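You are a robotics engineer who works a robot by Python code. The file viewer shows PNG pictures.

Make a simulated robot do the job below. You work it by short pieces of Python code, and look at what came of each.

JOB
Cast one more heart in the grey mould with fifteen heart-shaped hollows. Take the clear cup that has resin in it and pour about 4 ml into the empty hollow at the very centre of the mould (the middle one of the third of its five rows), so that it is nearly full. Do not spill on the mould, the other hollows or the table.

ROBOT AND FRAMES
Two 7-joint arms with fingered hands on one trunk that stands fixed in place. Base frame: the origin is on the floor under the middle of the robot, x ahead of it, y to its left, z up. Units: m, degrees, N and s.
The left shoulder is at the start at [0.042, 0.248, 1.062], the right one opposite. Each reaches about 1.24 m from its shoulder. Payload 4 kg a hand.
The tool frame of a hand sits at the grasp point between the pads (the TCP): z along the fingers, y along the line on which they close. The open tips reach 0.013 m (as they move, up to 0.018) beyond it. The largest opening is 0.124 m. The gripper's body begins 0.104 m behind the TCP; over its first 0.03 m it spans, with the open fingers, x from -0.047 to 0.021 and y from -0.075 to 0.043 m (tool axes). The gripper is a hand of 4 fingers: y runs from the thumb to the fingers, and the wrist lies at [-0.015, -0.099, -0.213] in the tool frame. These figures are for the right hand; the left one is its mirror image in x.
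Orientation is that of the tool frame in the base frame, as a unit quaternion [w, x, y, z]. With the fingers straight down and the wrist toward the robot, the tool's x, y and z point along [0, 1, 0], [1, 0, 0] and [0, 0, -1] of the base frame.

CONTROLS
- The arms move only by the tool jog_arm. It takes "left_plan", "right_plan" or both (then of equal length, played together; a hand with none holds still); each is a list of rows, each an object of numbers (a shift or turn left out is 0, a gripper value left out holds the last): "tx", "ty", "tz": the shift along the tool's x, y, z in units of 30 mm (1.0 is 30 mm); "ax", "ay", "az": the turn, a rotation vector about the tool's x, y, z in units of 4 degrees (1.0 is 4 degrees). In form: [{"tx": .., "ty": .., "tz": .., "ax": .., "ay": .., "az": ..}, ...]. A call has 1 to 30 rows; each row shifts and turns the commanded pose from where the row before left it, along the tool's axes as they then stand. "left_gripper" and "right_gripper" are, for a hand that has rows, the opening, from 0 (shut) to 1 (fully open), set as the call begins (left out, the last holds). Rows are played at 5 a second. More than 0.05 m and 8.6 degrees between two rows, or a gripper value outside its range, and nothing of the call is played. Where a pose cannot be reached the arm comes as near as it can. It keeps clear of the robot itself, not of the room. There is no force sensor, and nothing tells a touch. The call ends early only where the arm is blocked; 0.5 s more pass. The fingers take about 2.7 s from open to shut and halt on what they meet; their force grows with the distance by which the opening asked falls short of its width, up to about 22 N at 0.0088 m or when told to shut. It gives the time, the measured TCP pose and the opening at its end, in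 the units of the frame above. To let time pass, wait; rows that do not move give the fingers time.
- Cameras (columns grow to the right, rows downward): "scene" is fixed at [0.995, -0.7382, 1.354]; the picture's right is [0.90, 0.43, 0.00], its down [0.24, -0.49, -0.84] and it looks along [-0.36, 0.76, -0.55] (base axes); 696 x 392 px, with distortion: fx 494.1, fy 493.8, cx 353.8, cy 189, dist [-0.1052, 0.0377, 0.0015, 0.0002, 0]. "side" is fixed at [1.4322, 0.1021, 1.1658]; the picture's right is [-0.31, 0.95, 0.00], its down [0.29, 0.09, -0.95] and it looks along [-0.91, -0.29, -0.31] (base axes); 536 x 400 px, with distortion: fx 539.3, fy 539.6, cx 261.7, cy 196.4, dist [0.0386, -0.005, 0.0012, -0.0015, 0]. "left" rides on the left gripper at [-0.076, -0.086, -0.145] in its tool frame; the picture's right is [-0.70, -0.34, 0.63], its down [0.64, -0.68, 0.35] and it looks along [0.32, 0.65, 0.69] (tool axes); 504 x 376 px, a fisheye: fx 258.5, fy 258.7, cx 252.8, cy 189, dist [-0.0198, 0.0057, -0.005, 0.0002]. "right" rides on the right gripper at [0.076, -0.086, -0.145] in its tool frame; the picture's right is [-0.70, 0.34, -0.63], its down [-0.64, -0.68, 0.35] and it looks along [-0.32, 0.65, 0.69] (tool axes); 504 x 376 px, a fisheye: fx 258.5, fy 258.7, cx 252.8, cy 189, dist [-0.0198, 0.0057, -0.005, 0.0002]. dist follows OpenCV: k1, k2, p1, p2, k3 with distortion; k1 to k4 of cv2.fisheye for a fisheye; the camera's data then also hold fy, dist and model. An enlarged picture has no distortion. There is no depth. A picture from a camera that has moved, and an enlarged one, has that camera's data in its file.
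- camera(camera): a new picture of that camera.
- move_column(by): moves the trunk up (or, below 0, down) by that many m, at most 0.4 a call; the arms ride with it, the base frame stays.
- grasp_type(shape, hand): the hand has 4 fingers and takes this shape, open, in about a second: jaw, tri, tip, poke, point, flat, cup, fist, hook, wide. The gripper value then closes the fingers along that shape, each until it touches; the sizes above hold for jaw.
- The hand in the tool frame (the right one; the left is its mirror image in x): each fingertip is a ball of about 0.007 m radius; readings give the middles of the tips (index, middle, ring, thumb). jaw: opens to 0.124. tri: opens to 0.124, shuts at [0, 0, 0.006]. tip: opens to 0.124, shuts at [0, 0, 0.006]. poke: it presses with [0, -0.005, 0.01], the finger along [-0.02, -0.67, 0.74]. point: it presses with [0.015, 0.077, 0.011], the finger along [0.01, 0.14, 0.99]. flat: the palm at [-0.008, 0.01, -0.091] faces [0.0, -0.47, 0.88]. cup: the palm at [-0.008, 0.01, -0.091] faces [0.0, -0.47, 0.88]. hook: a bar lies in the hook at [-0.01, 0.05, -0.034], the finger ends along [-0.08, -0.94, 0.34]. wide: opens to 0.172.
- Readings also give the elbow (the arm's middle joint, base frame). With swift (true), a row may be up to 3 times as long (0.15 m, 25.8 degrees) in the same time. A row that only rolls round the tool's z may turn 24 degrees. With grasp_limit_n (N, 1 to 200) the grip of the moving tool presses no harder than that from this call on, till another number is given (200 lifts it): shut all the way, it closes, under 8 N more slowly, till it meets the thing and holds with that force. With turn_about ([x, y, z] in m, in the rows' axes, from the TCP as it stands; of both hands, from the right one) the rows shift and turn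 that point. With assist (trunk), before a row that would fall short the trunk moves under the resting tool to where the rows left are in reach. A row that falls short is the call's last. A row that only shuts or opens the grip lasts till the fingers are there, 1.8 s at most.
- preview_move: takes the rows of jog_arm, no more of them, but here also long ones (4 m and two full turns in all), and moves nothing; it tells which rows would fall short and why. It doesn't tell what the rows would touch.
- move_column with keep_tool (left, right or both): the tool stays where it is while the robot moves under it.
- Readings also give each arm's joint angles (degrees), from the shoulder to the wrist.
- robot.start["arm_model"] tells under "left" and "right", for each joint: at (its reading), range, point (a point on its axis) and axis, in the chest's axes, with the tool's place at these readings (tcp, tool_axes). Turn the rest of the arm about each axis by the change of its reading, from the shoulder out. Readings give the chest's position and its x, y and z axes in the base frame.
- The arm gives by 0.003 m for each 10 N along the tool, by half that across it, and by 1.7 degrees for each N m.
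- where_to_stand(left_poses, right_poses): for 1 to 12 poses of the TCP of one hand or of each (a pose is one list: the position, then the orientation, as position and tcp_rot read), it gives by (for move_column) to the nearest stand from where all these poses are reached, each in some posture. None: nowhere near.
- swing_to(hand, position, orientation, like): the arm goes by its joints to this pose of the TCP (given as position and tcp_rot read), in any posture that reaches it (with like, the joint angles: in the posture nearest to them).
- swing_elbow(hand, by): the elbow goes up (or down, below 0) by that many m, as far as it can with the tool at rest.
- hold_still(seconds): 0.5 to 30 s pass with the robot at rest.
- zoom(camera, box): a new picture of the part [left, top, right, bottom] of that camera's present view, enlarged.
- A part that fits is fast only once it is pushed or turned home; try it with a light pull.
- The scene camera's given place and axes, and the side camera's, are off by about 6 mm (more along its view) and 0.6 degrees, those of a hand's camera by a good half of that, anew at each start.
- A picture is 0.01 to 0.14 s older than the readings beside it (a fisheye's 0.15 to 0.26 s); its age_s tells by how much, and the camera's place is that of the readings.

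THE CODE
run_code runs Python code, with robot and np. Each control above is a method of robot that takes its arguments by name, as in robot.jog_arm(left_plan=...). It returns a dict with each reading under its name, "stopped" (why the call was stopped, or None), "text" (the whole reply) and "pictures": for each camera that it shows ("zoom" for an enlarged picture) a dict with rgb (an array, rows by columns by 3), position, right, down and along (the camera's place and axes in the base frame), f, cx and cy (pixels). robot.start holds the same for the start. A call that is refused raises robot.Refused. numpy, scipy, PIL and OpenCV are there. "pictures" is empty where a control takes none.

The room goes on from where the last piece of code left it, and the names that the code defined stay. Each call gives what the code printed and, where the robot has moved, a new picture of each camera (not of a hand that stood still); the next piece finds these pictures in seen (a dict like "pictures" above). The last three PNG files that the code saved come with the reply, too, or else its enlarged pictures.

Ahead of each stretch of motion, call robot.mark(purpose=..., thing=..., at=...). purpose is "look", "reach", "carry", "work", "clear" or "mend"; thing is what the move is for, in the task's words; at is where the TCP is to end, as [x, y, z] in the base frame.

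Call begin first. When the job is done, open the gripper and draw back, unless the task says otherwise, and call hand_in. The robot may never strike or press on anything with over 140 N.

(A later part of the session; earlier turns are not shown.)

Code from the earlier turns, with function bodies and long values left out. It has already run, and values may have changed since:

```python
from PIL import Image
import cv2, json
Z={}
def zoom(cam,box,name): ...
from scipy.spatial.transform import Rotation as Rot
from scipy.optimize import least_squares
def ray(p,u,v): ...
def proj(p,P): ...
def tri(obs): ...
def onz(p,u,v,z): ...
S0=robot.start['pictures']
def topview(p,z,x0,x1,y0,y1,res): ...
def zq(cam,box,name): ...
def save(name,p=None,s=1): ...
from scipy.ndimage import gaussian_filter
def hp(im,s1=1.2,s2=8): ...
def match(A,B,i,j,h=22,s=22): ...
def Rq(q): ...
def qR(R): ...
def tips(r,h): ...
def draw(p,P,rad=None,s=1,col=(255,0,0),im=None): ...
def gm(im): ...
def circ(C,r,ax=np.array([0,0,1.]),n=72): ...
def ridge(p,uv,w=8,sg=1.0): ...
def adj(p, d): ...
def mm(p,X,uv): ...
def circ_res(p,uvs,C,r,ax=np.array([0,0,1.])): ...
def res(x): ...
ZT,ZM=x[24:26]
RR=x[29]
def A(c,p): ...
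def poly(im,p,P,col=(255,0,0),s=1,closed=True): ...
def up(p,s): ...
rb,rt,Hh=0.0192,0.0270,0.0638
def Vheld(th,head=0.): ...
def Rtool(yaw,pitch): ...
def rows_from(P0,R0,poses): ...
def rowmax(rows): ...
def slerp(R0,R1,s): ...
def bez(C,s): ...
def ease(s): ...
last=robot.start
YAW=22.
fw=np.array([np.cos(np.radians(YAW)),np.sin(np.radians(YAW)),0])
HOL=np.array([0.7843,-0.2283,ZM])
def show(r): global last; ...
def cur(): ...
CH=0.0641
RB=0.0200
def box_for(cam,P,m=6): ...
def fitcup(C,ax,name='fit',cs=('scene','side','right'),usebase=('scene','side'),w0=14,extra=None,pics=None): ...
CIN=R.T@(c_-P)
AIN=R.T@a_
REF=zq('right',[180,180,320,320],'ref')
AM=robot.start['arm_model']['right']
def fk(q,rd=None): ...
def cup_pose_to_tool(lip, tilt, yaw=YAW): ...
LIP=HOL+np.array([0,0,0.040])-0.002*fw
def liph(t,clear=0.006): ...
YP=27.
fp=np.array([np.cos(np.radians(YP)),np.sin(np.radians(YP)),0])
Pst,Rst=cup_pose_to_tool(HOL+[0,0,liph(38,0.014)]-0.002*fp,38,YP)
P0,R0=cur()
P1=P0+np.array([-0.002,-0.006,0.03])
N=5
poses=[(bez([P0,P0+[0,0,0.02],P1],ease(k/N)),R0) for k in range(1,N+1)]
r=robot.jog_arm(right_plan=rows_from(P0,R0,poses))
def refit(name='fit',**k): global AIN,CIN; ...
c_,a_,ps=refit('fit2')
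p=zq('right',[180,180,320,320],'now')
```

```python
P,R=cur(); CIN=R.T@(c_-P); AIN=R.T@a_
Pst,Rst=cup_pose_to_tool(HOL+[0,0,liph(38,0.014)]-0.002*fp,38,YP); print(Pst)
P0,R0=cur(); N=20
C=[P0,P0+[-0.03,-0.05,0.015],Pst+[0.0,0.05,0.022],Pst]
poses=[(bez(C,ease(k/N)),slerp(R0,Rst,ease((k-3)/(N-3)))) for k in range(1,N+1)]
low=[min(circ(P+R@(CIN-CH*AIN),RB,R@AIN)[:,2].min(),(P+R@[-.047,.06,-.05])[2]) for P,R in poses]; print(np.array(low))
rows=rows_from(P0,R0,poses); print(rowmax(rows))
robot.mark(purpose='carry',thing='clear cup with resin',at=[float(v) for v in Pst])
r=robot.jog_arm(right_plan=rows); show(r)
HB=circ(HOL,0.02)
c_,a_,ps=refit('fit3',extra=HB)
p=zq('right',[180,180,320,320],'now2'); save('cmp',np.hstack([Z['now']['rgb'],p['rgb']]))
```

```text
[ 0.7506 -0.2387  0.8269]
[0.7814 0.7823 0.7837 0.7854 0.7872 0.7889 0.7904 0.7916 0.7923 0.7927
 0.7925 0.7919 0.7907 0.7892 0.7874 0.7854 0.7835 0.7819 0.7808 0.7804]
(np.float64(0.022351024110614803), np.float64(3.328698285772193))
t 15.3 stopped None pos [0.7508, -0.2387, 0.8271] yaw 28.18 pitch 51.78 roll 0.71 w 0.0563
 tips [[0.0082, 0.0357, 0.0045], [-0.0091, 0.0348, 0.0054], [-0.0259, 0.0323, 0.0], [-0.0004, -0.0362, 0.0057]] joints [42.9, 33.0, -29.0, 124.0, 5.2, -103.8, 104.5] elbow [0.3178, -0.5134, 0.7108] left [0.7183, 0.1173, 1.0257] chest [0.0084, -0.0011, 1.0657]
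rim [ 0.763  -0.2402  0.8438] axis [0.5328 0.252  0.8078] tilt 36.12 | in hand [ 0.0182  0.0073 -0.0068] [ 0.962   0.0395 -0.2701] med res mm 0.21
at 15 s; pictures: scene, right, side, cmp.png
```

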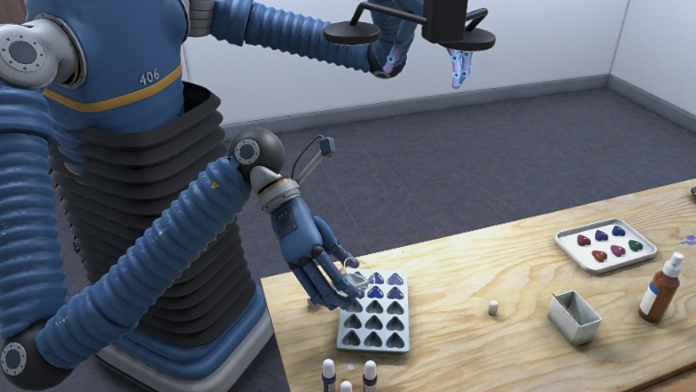

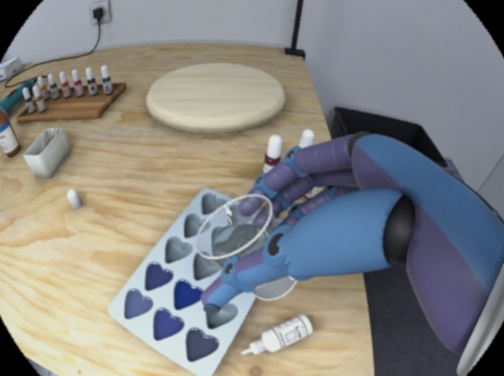

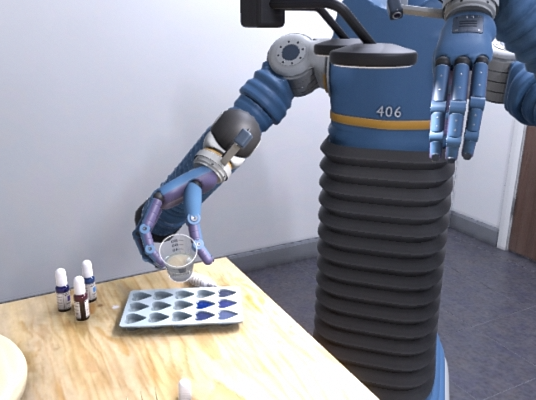

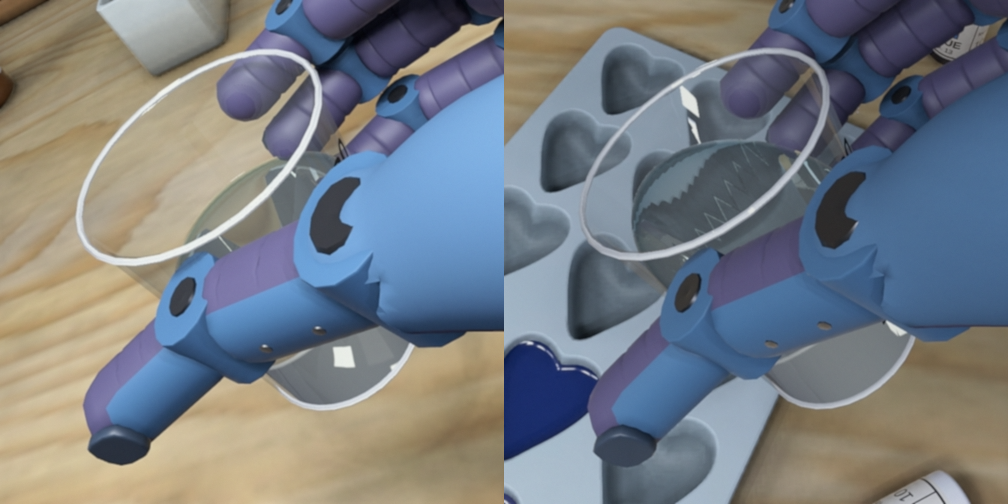

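```python
c2,a2,ps=refit('fit4',extra=HB,usebase=())
c3,a3,_=refit('fit5',extra=HB,usebase=(),cs=('scene','side'))
E_sc=zq('scene',[345,280,405,330],'E_sc'); E_sd=zq('side',[150,285,220,335],'E_sd')
save('e1',E_sc,2); save('e2',E_sd,2); save('f3',np.array(Image.open('fit3.png')))
```

```text
rim [ 0.763  -0.2404  0.8436] axis [0.5138 0.2658 0.8157] tilt 35.35 | in hand [ 0.018   0.0074 -0.0067] [ 0.959   0.0185 -0.2828] med res mm 0.20
rim [ 0.7631 -0.2403  0.8436] axis [0.5143 0.2646 0.8157] tilt 35.34 | in hand [ 0.018   0.0074 -0.0067] [ 0.9589  0.0198 -0.2829] med res mm 0.19
at 15 s; pictures: fit5.png, e1.png, e2.png
```

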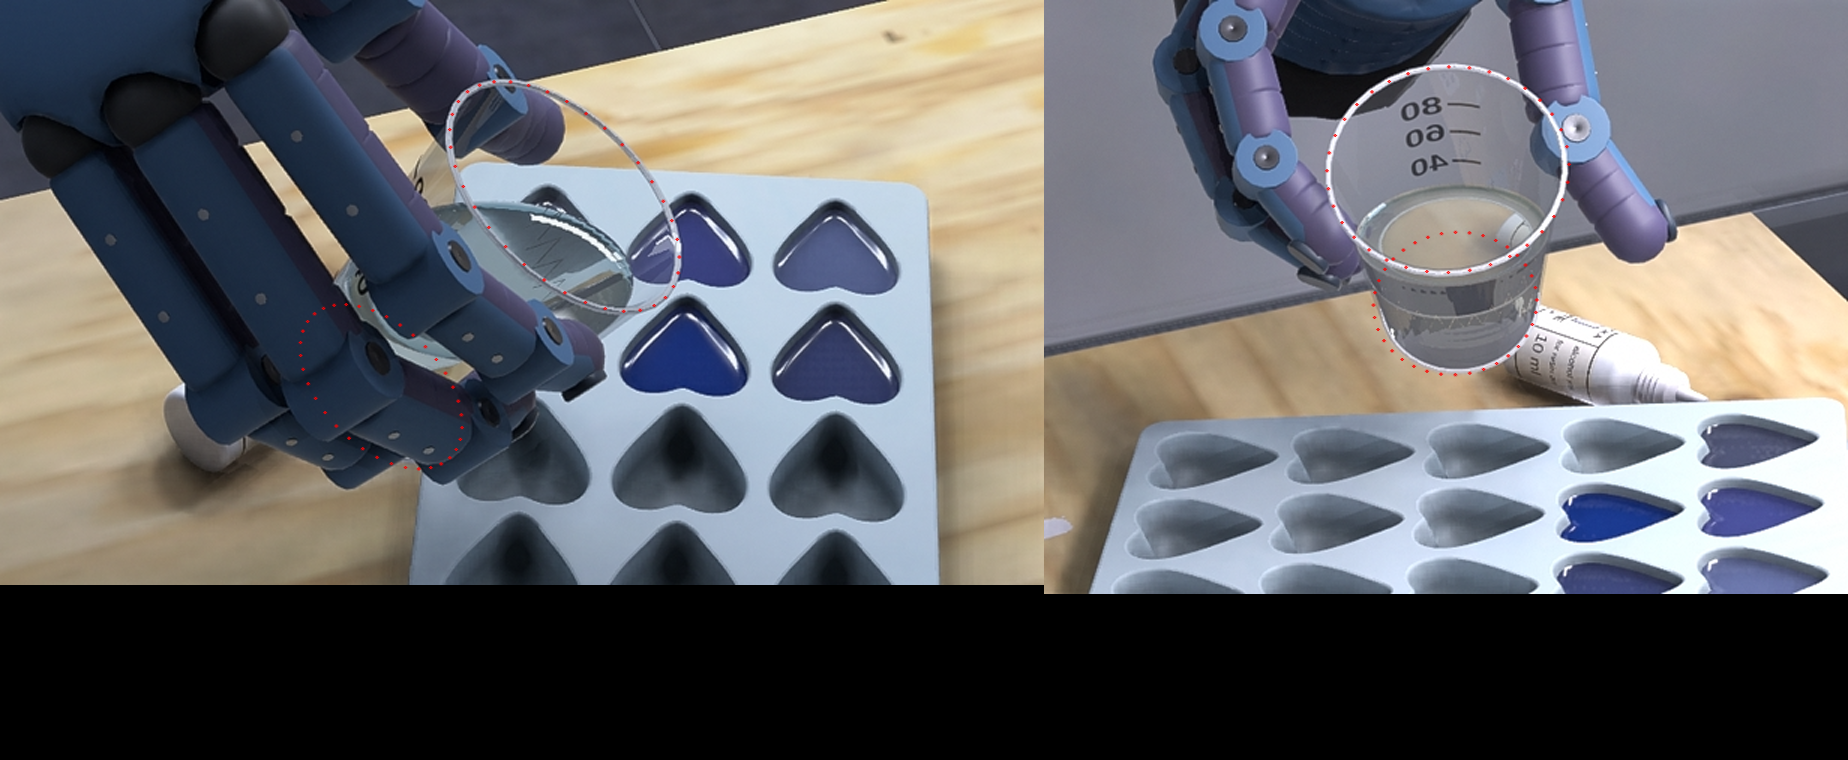

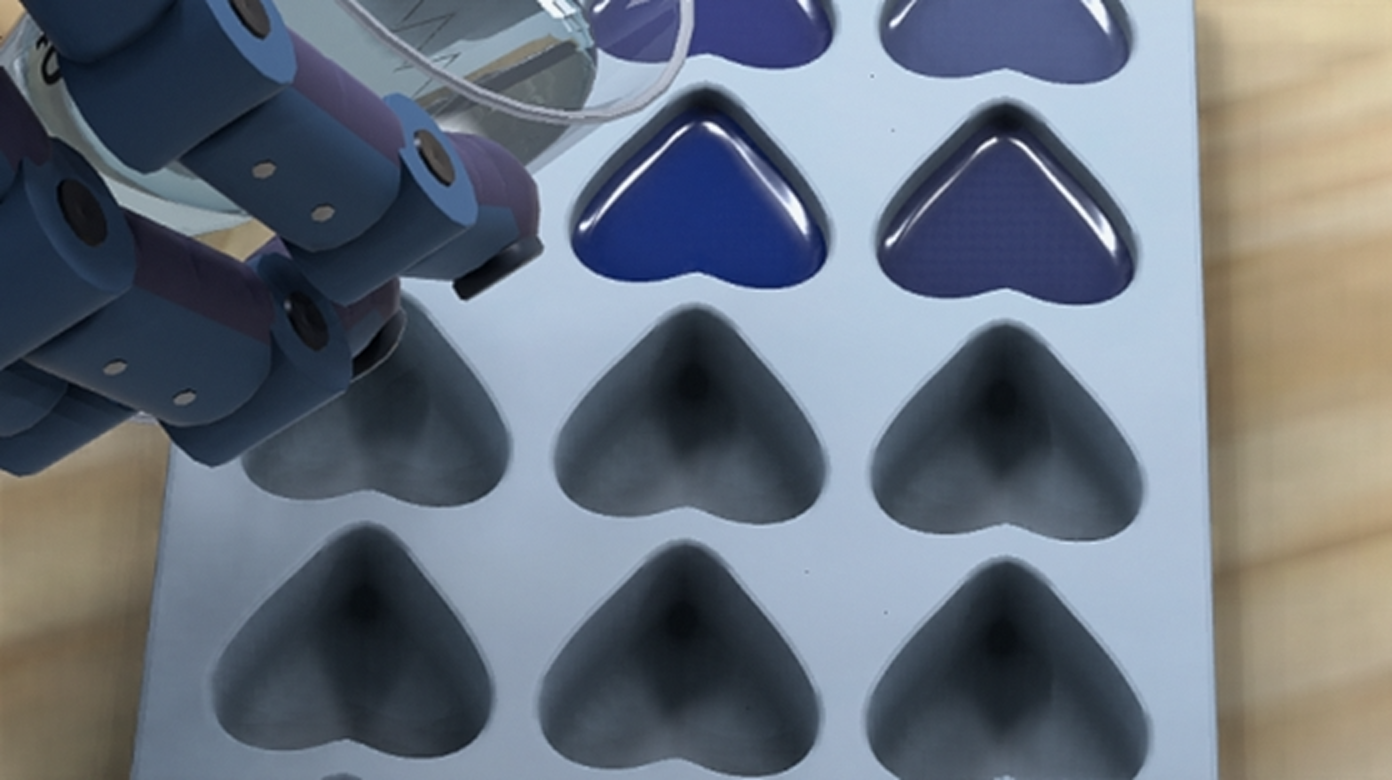

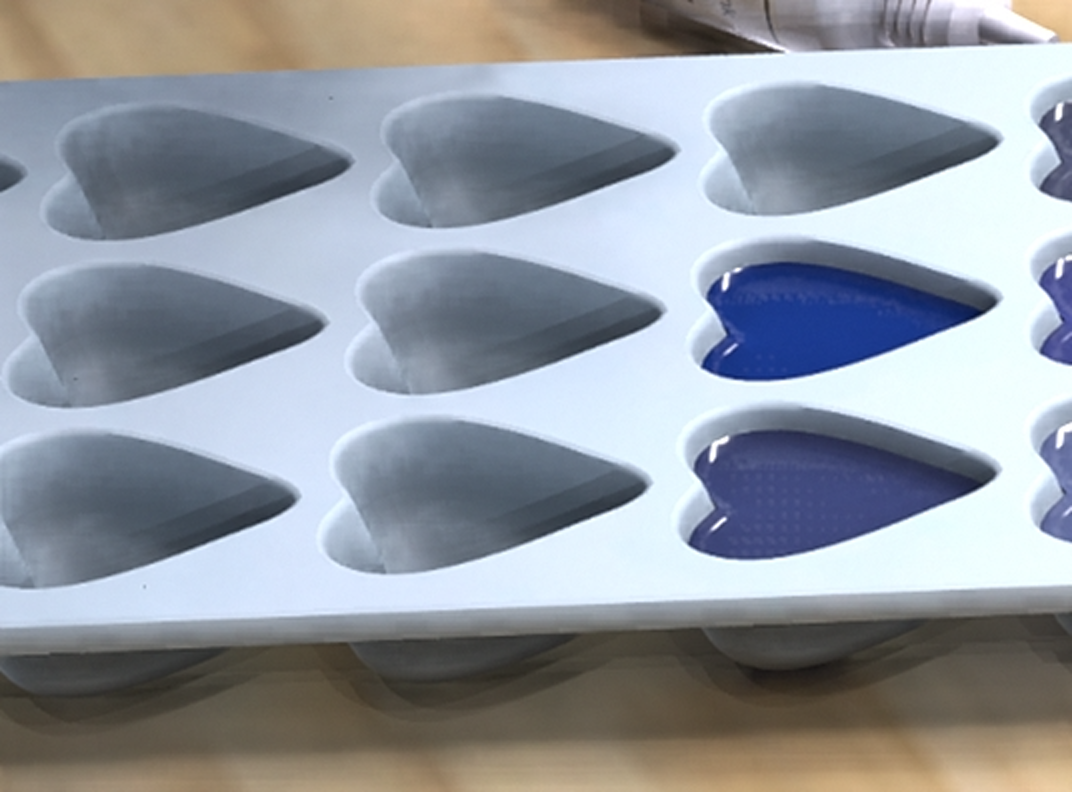

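```python
Pe,Re=cup_pose_to_tool(HOL+[0,0,liph(50)]-0.002*fp,50,YP)
robot.mark(purpose='work',thing='pour resin into the centre hollow',at=[float(v) for v in Pe])
r=robot.swing_elbow(hand='right',by=0.18); show(r)
c_,a_,ps=refit('fit6',extra=HB)
def lipof(c,a):
    d=np.array([0,0,-1.]); d=d-a*(d@a); d/=np.linalg.norm(d); return c+RR*d
lf=np.array([-fp[1],fp[0],0])
def lipinfo(c,a):
    L=lipof(c,a); e=L-HOL; print('lip',L,'fwd %.1f left %.1f up %.1f mm'%(e@fp*1e3,e@lf*1e3,e[2]*1e3),'azimuth %.1f'%np.degrees(np.arctan2(a[1],a[0])),'base clear %.1f'%((circ(c-CH*a,RB,a)[:,2].min()-ZM)*1e3-0.7)); return L
L=lipinfo(c_,a_)
def views(name,L):
    pts_=np.vstack([circ(HOL,0.022),circ(L,0.018),L+[0,0,0.012]])
    out={}
    for c in ('scene','side'): out[c]=A(c,zq(c,box_for(c,pts_,2),name+c))
    out['right']=A('right',zq('right',[180,185,270,290],name+'right'))
    return out
V=views('v0',L)
save('v0',np.hstack([cv2.resize(V[c]['rgb'],None,fx=720/V[c]['rgb'].shape[0],fy=720/V[c]['rgb'].shape[0],interpolation=cv2.INTER_CUBIC) for c in V]))
```

```text
t 17.1 stopped None pos [0.752, -0.238, 0.8243] yaw 28.26 pitch 51.92 roll 0.83 w 0.0562
 tips [[0.0082, 0.0357, 0.0045], [-0.0091, 0.0348, 0.0054], [-0.0259, 0.0323, 0.0], [-0.0012, -0.036, 0.0062]] joints [68.2, 51.4, -63.0, 123.9, 23.0, -96.8, 131.9] elbow [0.3532, -0.6367, 0.8981] left [0.7183, 0.1168, 1.0255] chest [0.0077, -0.0005, 1.0656]
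rim [ 0.7632 -0.2404  0.8429] axis [0.5205 0.2604 0.8132] tilt 35.59 | in hand [ 0.0182  0.0077 -0.0092] [ 0.9593  0.0288 -0.281 ] med res mm 0.18
lip [ 0.7834 -0.2303  0.8266] fwd -1.7 left -1.4 up 61.0 mm azimuth 26.6 base clear 12.8
at 17 s; pictures: scene, side
```

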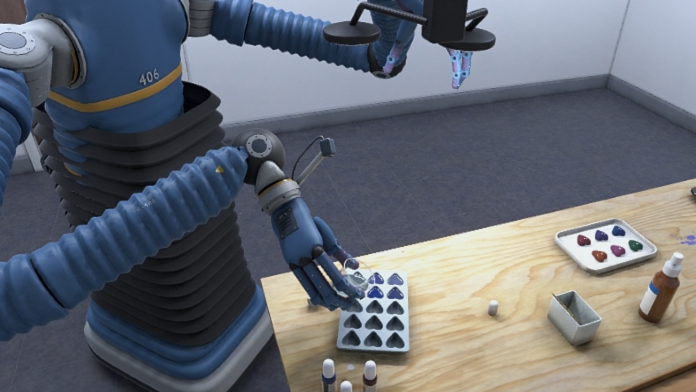

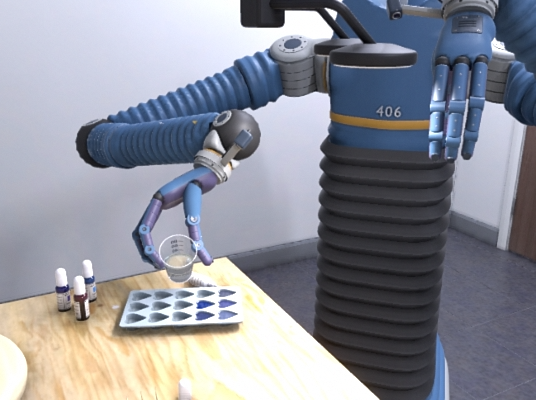

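View /workdir/runs/start0/v0.png

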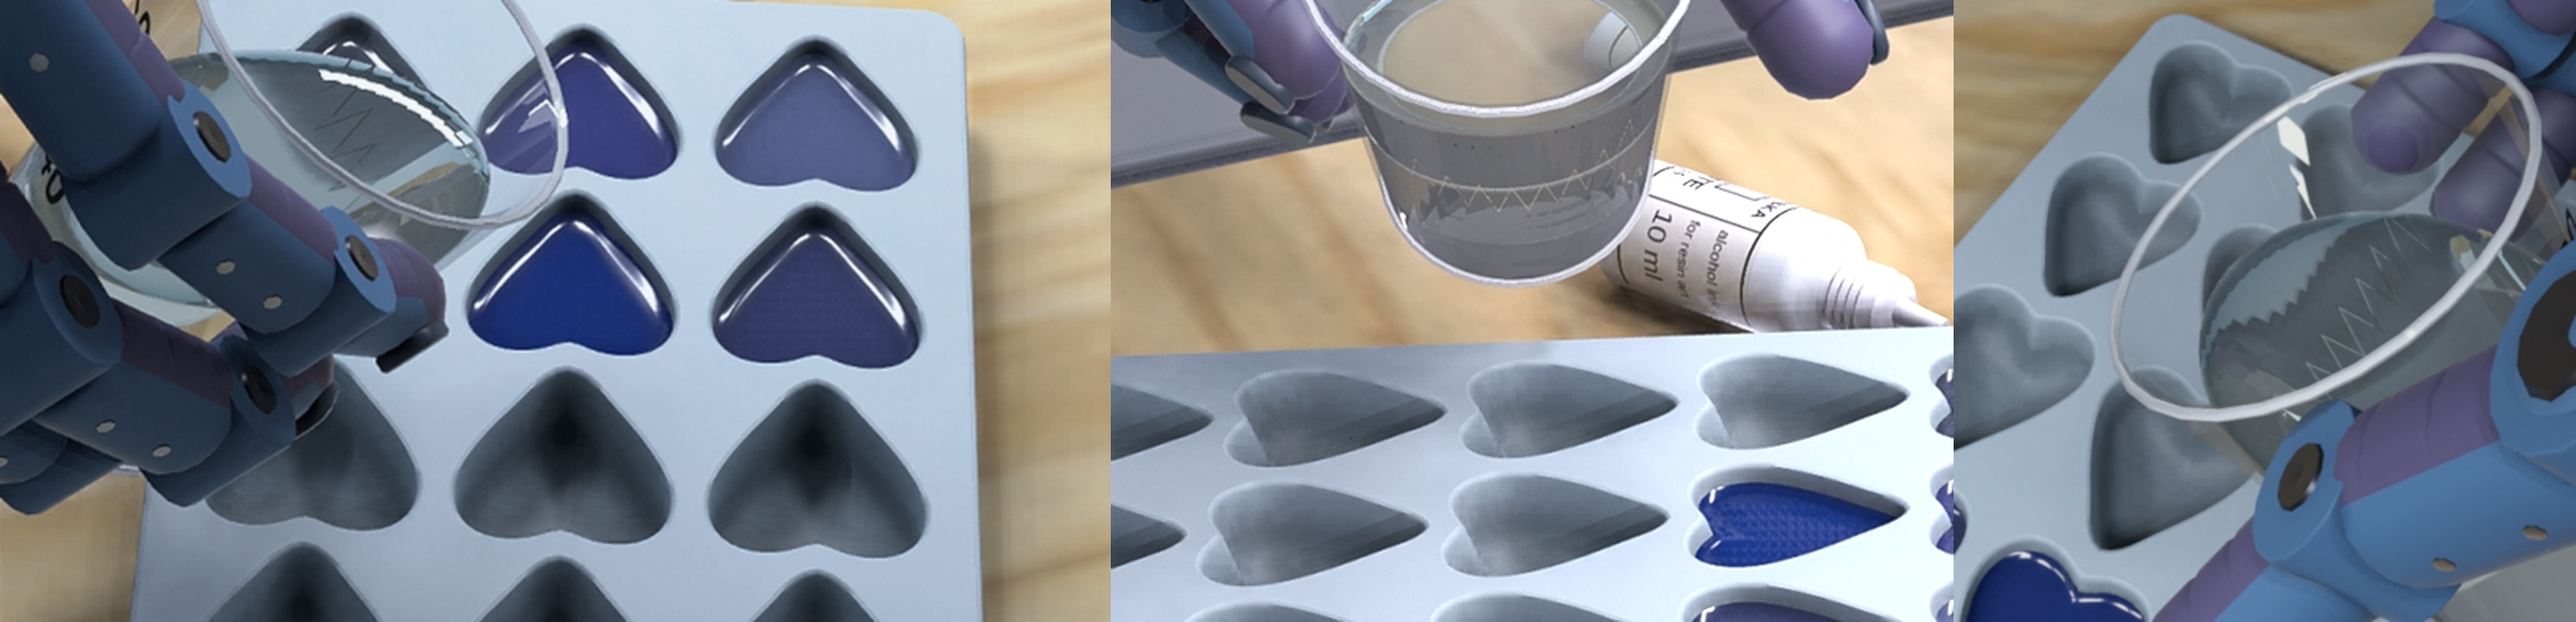

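```python
from scipy.optimize import brentq
def surf(c,a,z,n=72):
    top=circ(c,rt,a,n); bot=circ(c-Hh*a,rb,a,n); s=(z-bot[:,2])/(top[:,2]-bot[:,2]); ok=(s>=0)&(s<=1)
    return (bot+(top-bot)*s[:,None])[ok]
th=np.degrees(np.arccos(a_[2]))
hd=brentq(lambda h:Vheld(th,h)-48.5,-0.02,0.01); print('head for 48.5 ml',hd)
zl=(c_+(L-c_)*rt/RR)[2]+hd
ims=[]
for c in ('scene','right'):
    s=2; im=up(V[c],s); draw(V[c],surf(c_,a_,zl),s=s,im=im); draw(V[c],circ(c_,RR,a_,36),s=s,im=im,col=(0,255,0)); save('o_'+c,im)
```

```text
head for 48.5 ml -0.009120351554140115
at 17 s; pictures: o_scene.png, o_right.png
```

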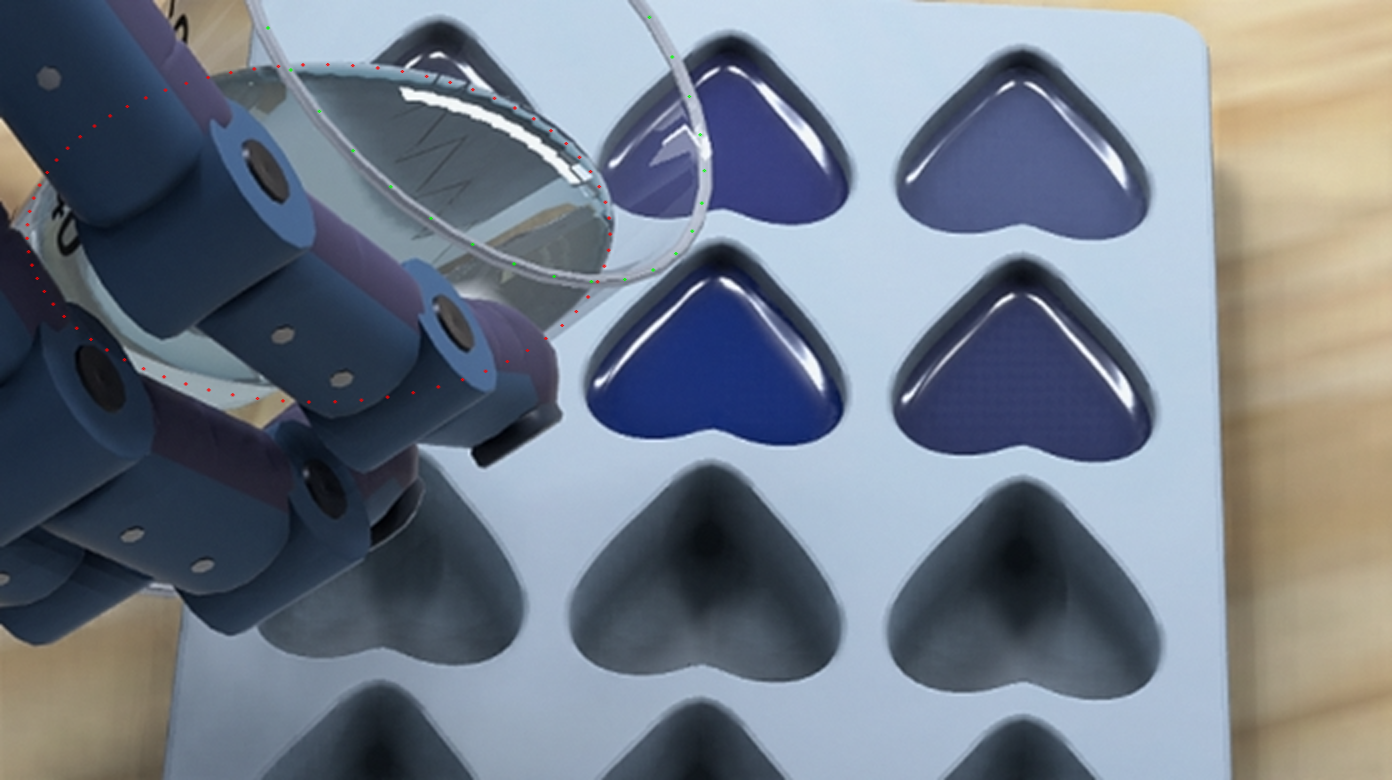

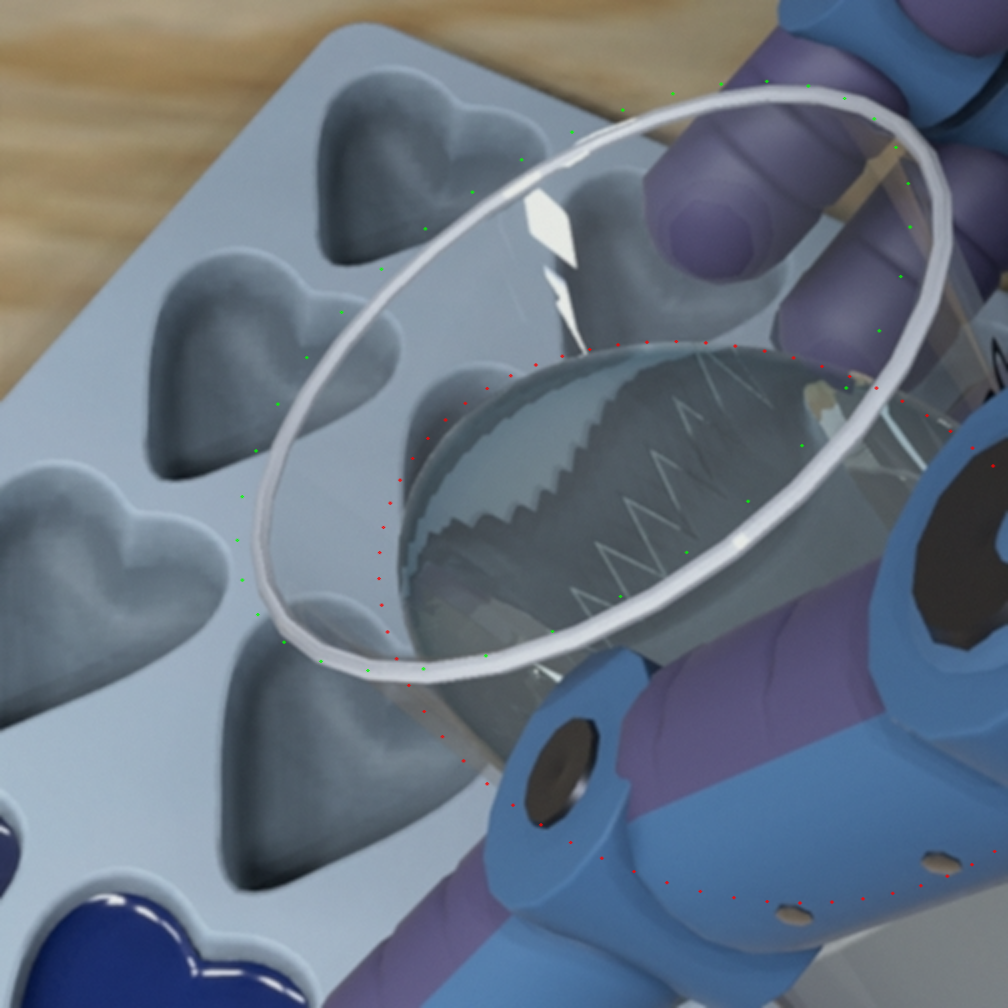

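```python
from scipy.ndimage import distance_transform_edt
tv=topview(A('scene',E_sc),ZM,HOL[0]-0.02,HOL[0]+0.02,HOL[1]-0.02,HOL[1]+0.02,0.0001)
m=(gaussian_filter(tv[...,0].astype(float),1.5)<125).astype(np.uint8); n_,lab=cv2.connectedComponents(m); m=(lab==lab[200,200])
dt=distance_transform_edt(m); i,j=np.unravel_index(dt.argmax(),dt.shape)
AIM=np.array([HOL[0]+0.02-i*1e-4,HOL[1]+0.02-j*1e-4,ZM]); print('area mm2',m.sum()*.01,'inscribed r',dt.max()*.1,'aim',AIM,(AIM-HOL)@fp,(AIM-HOL)@lf)
cn=max(cv2.findContours(m.astype(np.uint8),cv2.RETR_EXTERNAL,cv2.CHAIN_APPROX_NONE)[0],key=len)[:,0]
OUT=np.stack([HOL[0]+0.02-cn[:,1]*1e-4,HOL[1]+0.02-cn[:,0]*1e-4,np.full(len(cn),ZM)],1)[::8]
CIN=np.array([0.0183,0.0072,-0.0068]); AIN=np.array([0.9610,0.028,-0.275]); AIN/=np.linalg.norm(AIN)
def tilt_rows(dth,dlip,N,prof=ease):
    P0,R0=cur(); l0=lipof(P0+R0@CIN,R0@AIN); poses=[]
    for k in range(1,N+1):
        s=prof(k/N); Q=Rot.from_rotvec(lf*np.radians(dth*s)).as_matrix()
        poses.append((l0+np.array(dlip)*s+Q@(P0-l0),Q@R0))
    return rows_from(P0,R0,poses)
tgt=AIM+[0,0,liph(47)]-0.0015*fp
r=robot.jog_arm(right_plan=tilt_rows(47-th,tgt-L,10)); show(r)
c_,a_,ps=refit('fit7',extra=HB); L=lipinfo(c_,a_)
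BOX={'scene':[345,268,405,322],'side':[152,258,212,322],'right':[185,190,265,270]}
def look(name):
    V={c:A(c,zq(c,BOX[c],name+c)) for c in BOX}
    for c in V: save(name+'_'+c,V[c],2 if c!='right' else 1.5)
    return V
V=look('v1')
```

```text
area mm2 588.8000000000001 inscribed r 11.214722466472367 aim [ 0.7842 -0.2274  0.7656] 0.0003194907973467579 0.0008473049217434667
t 19.3 stopped None pos [0.7499, -0.236, 0.817] yaw 28.46 pitch 63.49 roll 0.41 w 0.0566
 tips [[0.0086, 0.0351, 0.0053], [-0.0091, 0.0348, 0.0054], [-0.0259, 0.0323, 0.0], [-0.0003, -0.0353, 0.007]] joints [71.1, 48.1, -63.4, 120.0, 30.1, -104.3, 124.9] elbow [0.3777, -0.6153, 0.9046] left [0.7183, 0.1169, 1.0258] chest [0.008, -0.0004, 1.0656]
rim [ 0.7653 -0.2366  0.8315] axis [0.6531 0.3223 0.6853] tilt 46.74 | in hand [ 0.0183  0.008  -0.007 ] [ 0.957   0.0328 -0.2882] med res mm 0.18
lip [ 0.7825 -0.2282  0.8112] fwd -1.6 left 1.0 up 45.5 mm azimuth 26.3 base clear 6.6
at 22 s; pictures: scene, right, side, v1_scene.png, v1_side.png, v1_right.png
```

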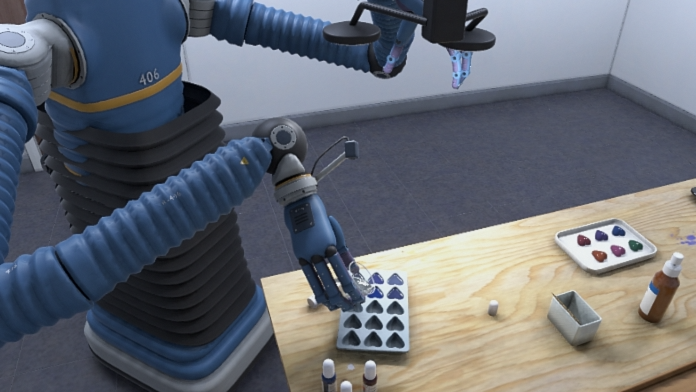

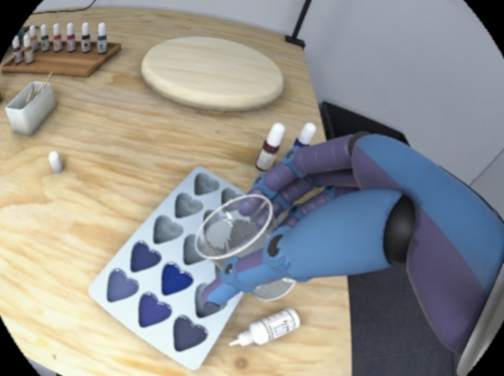

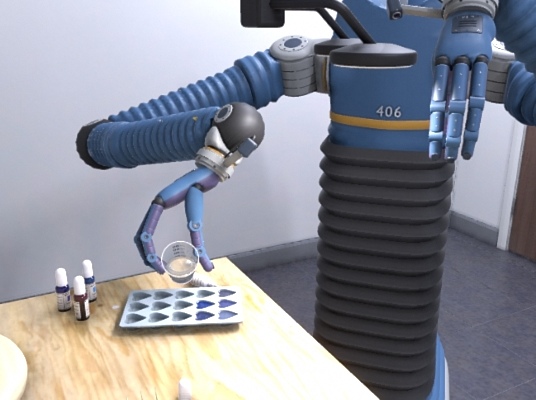

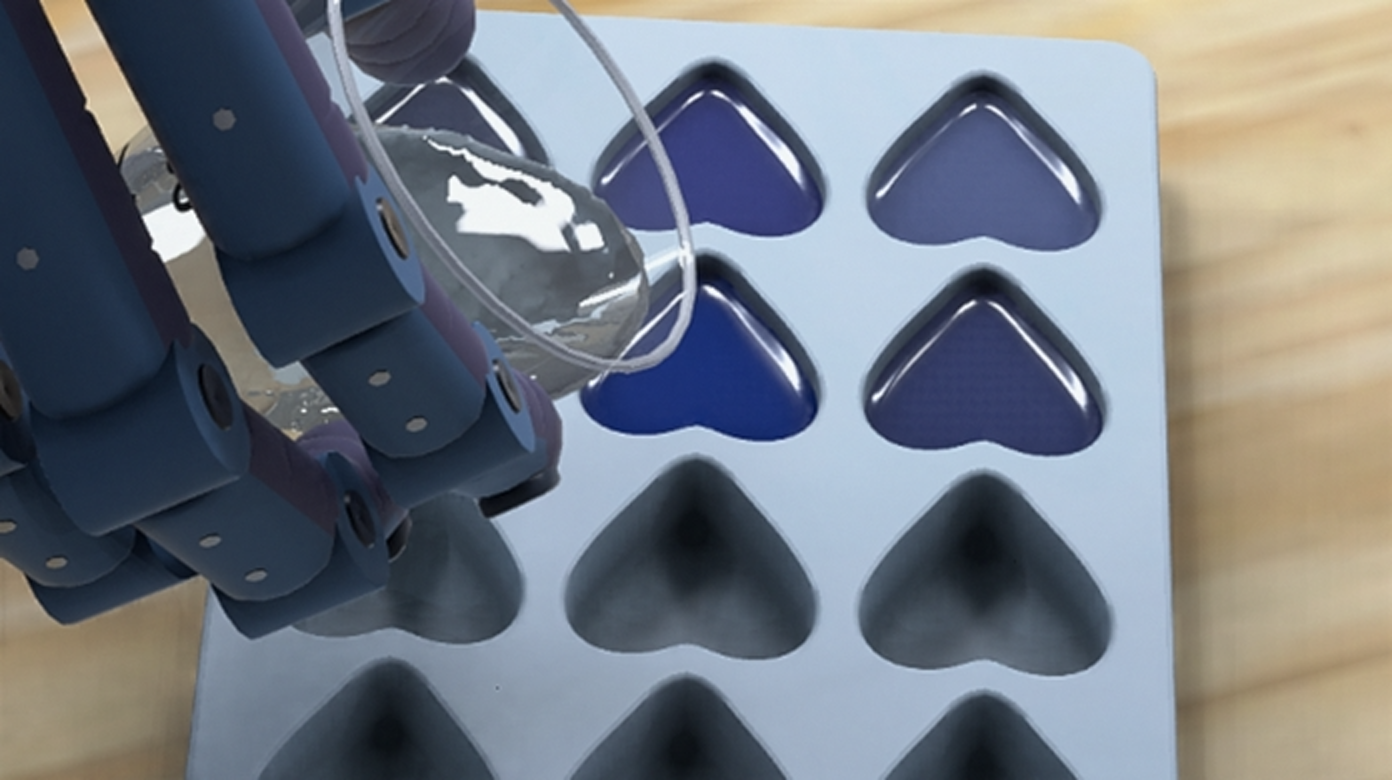

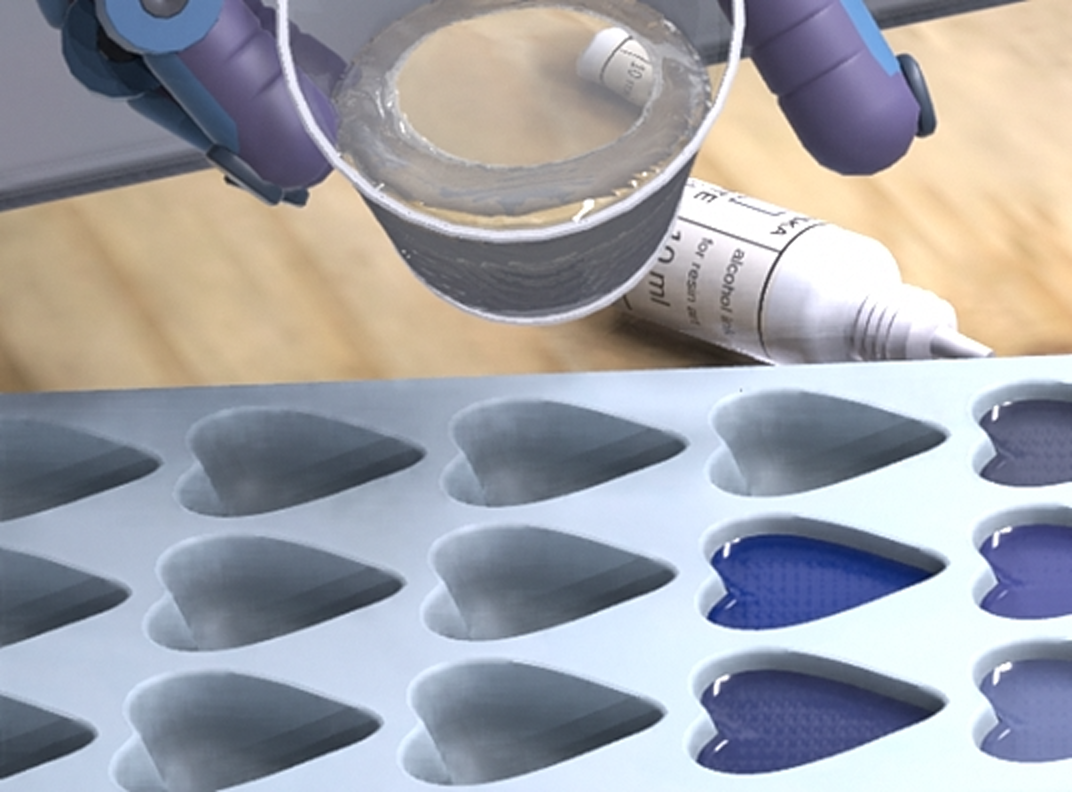

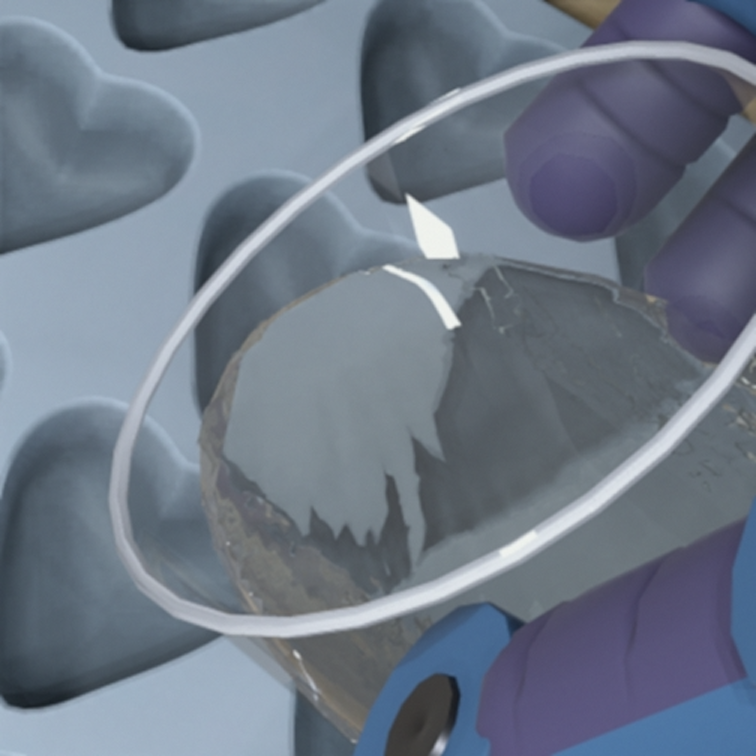

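```python
import time
TH=46.74
def step(dth,N=4,dl=None):
    global TH
    d=np.array([0,0,liph(TH+dth)-liph(TH)]) if dl is None else np.array(dl)
    r=robot.jog_arm(right_plan=tilt_rows(dth,d,N)); TH+=dth; show(r); print('TH',TH); return r
t0=time.time(); r=step(2.5,5); t1=time.time()
V=look('v2'); print('wall',t1-t0,time.time()-t1)
```

```text
t 22.9 stopped None pos [0.7514, -0.2358, 0.8164] yaw 28.44 pitch 65.93 roll 0.39 w 0.0566
 tips [[0.0086, 0.0351, 0.0053], [-0.0091, 0.0348, 0.0054], [-0.0259, 0.0323, 0.0], [-0.0003, -0.0353, 0.007]] joints [71.8, 47.4, -63.5, 119.0, 31.5, -105.8, 123.4] elbow [0.3839, -0.6088, 0.9069] left [0.7185, 0.1169, 1.0257] chest [0.0081, -0.0003, 1.0656]
TH 49.24
wall 1.9011363983154297 6.087846994400024
at 23 s; pictures: scene, side, v2_scene.png, v2_side.png, v2_right.png
```

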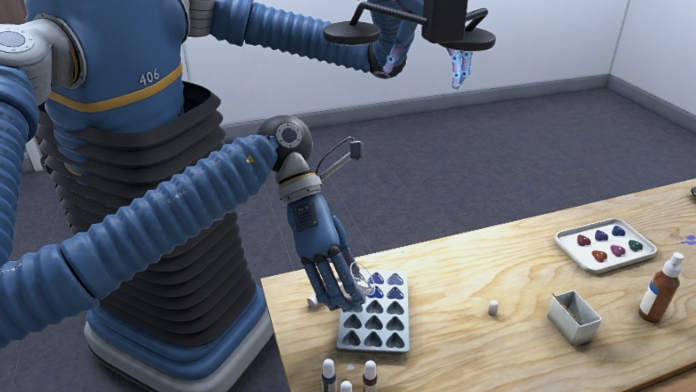

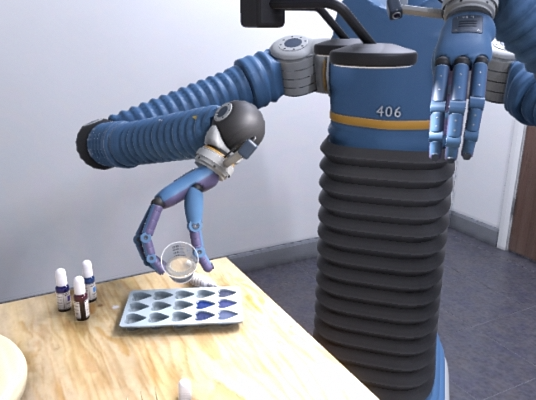

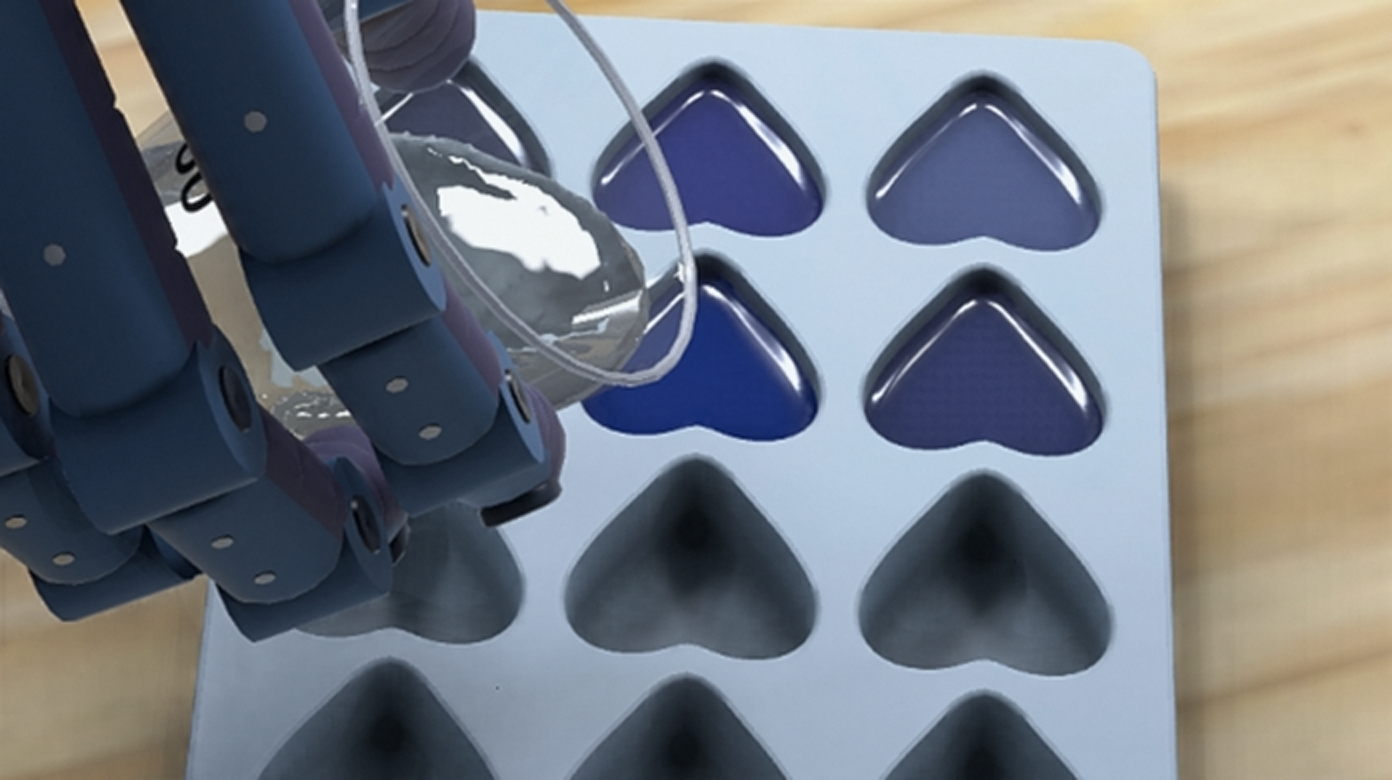

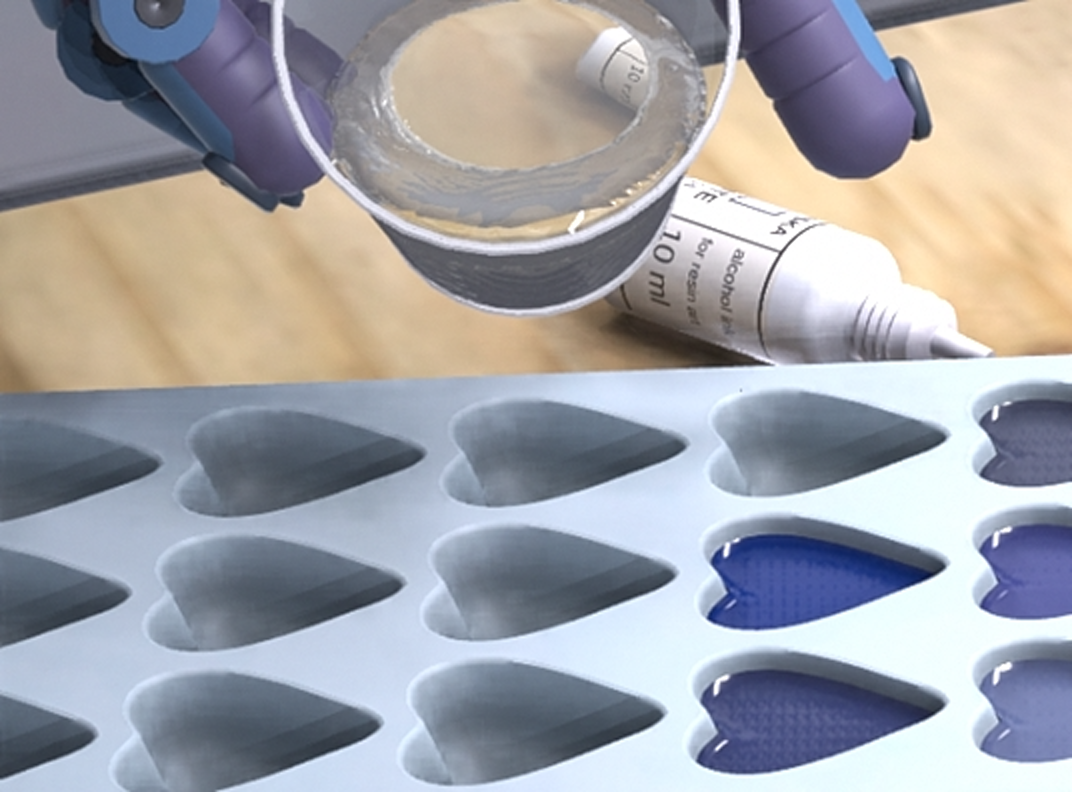

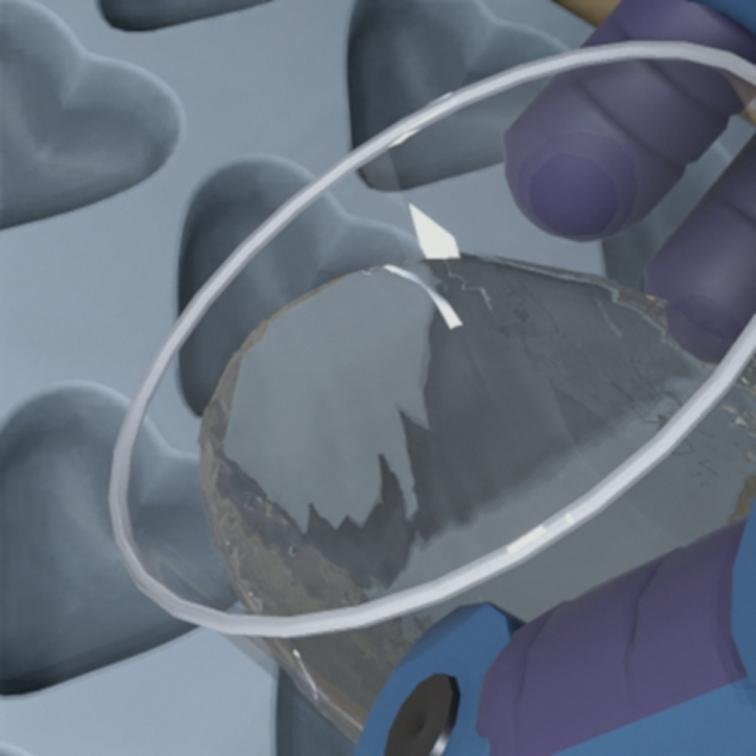

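```python
r=robot.hold_still(seconds=2); show(r)
V=look('v3')
```

```text
t 24.9 stopped None pos [0.7513, -0.2359, 0.8164] yaw 28.44 pitch 65.82 roll 0.42 w 0.0566
 tips [[0.0086, 0.0351, 0.0053], [-0.0091, 0.0348, 0.0054], [-0.0259, 0.0323, 0.0], [-0.0003, -0.0353, 0.007]] joints [71.8, 47.4, -63.5, 119.0, 31.4, -105.8, 123.4] elbow [0.3839, -0.6088, 0.9069] left [0.7183, 0.1169, 1.0258] chest [0.008, -0.0004, 1.0656]
at 25 s; pictures: scene, side, v3_scene.png, v3_side.png, v3_right.png
```

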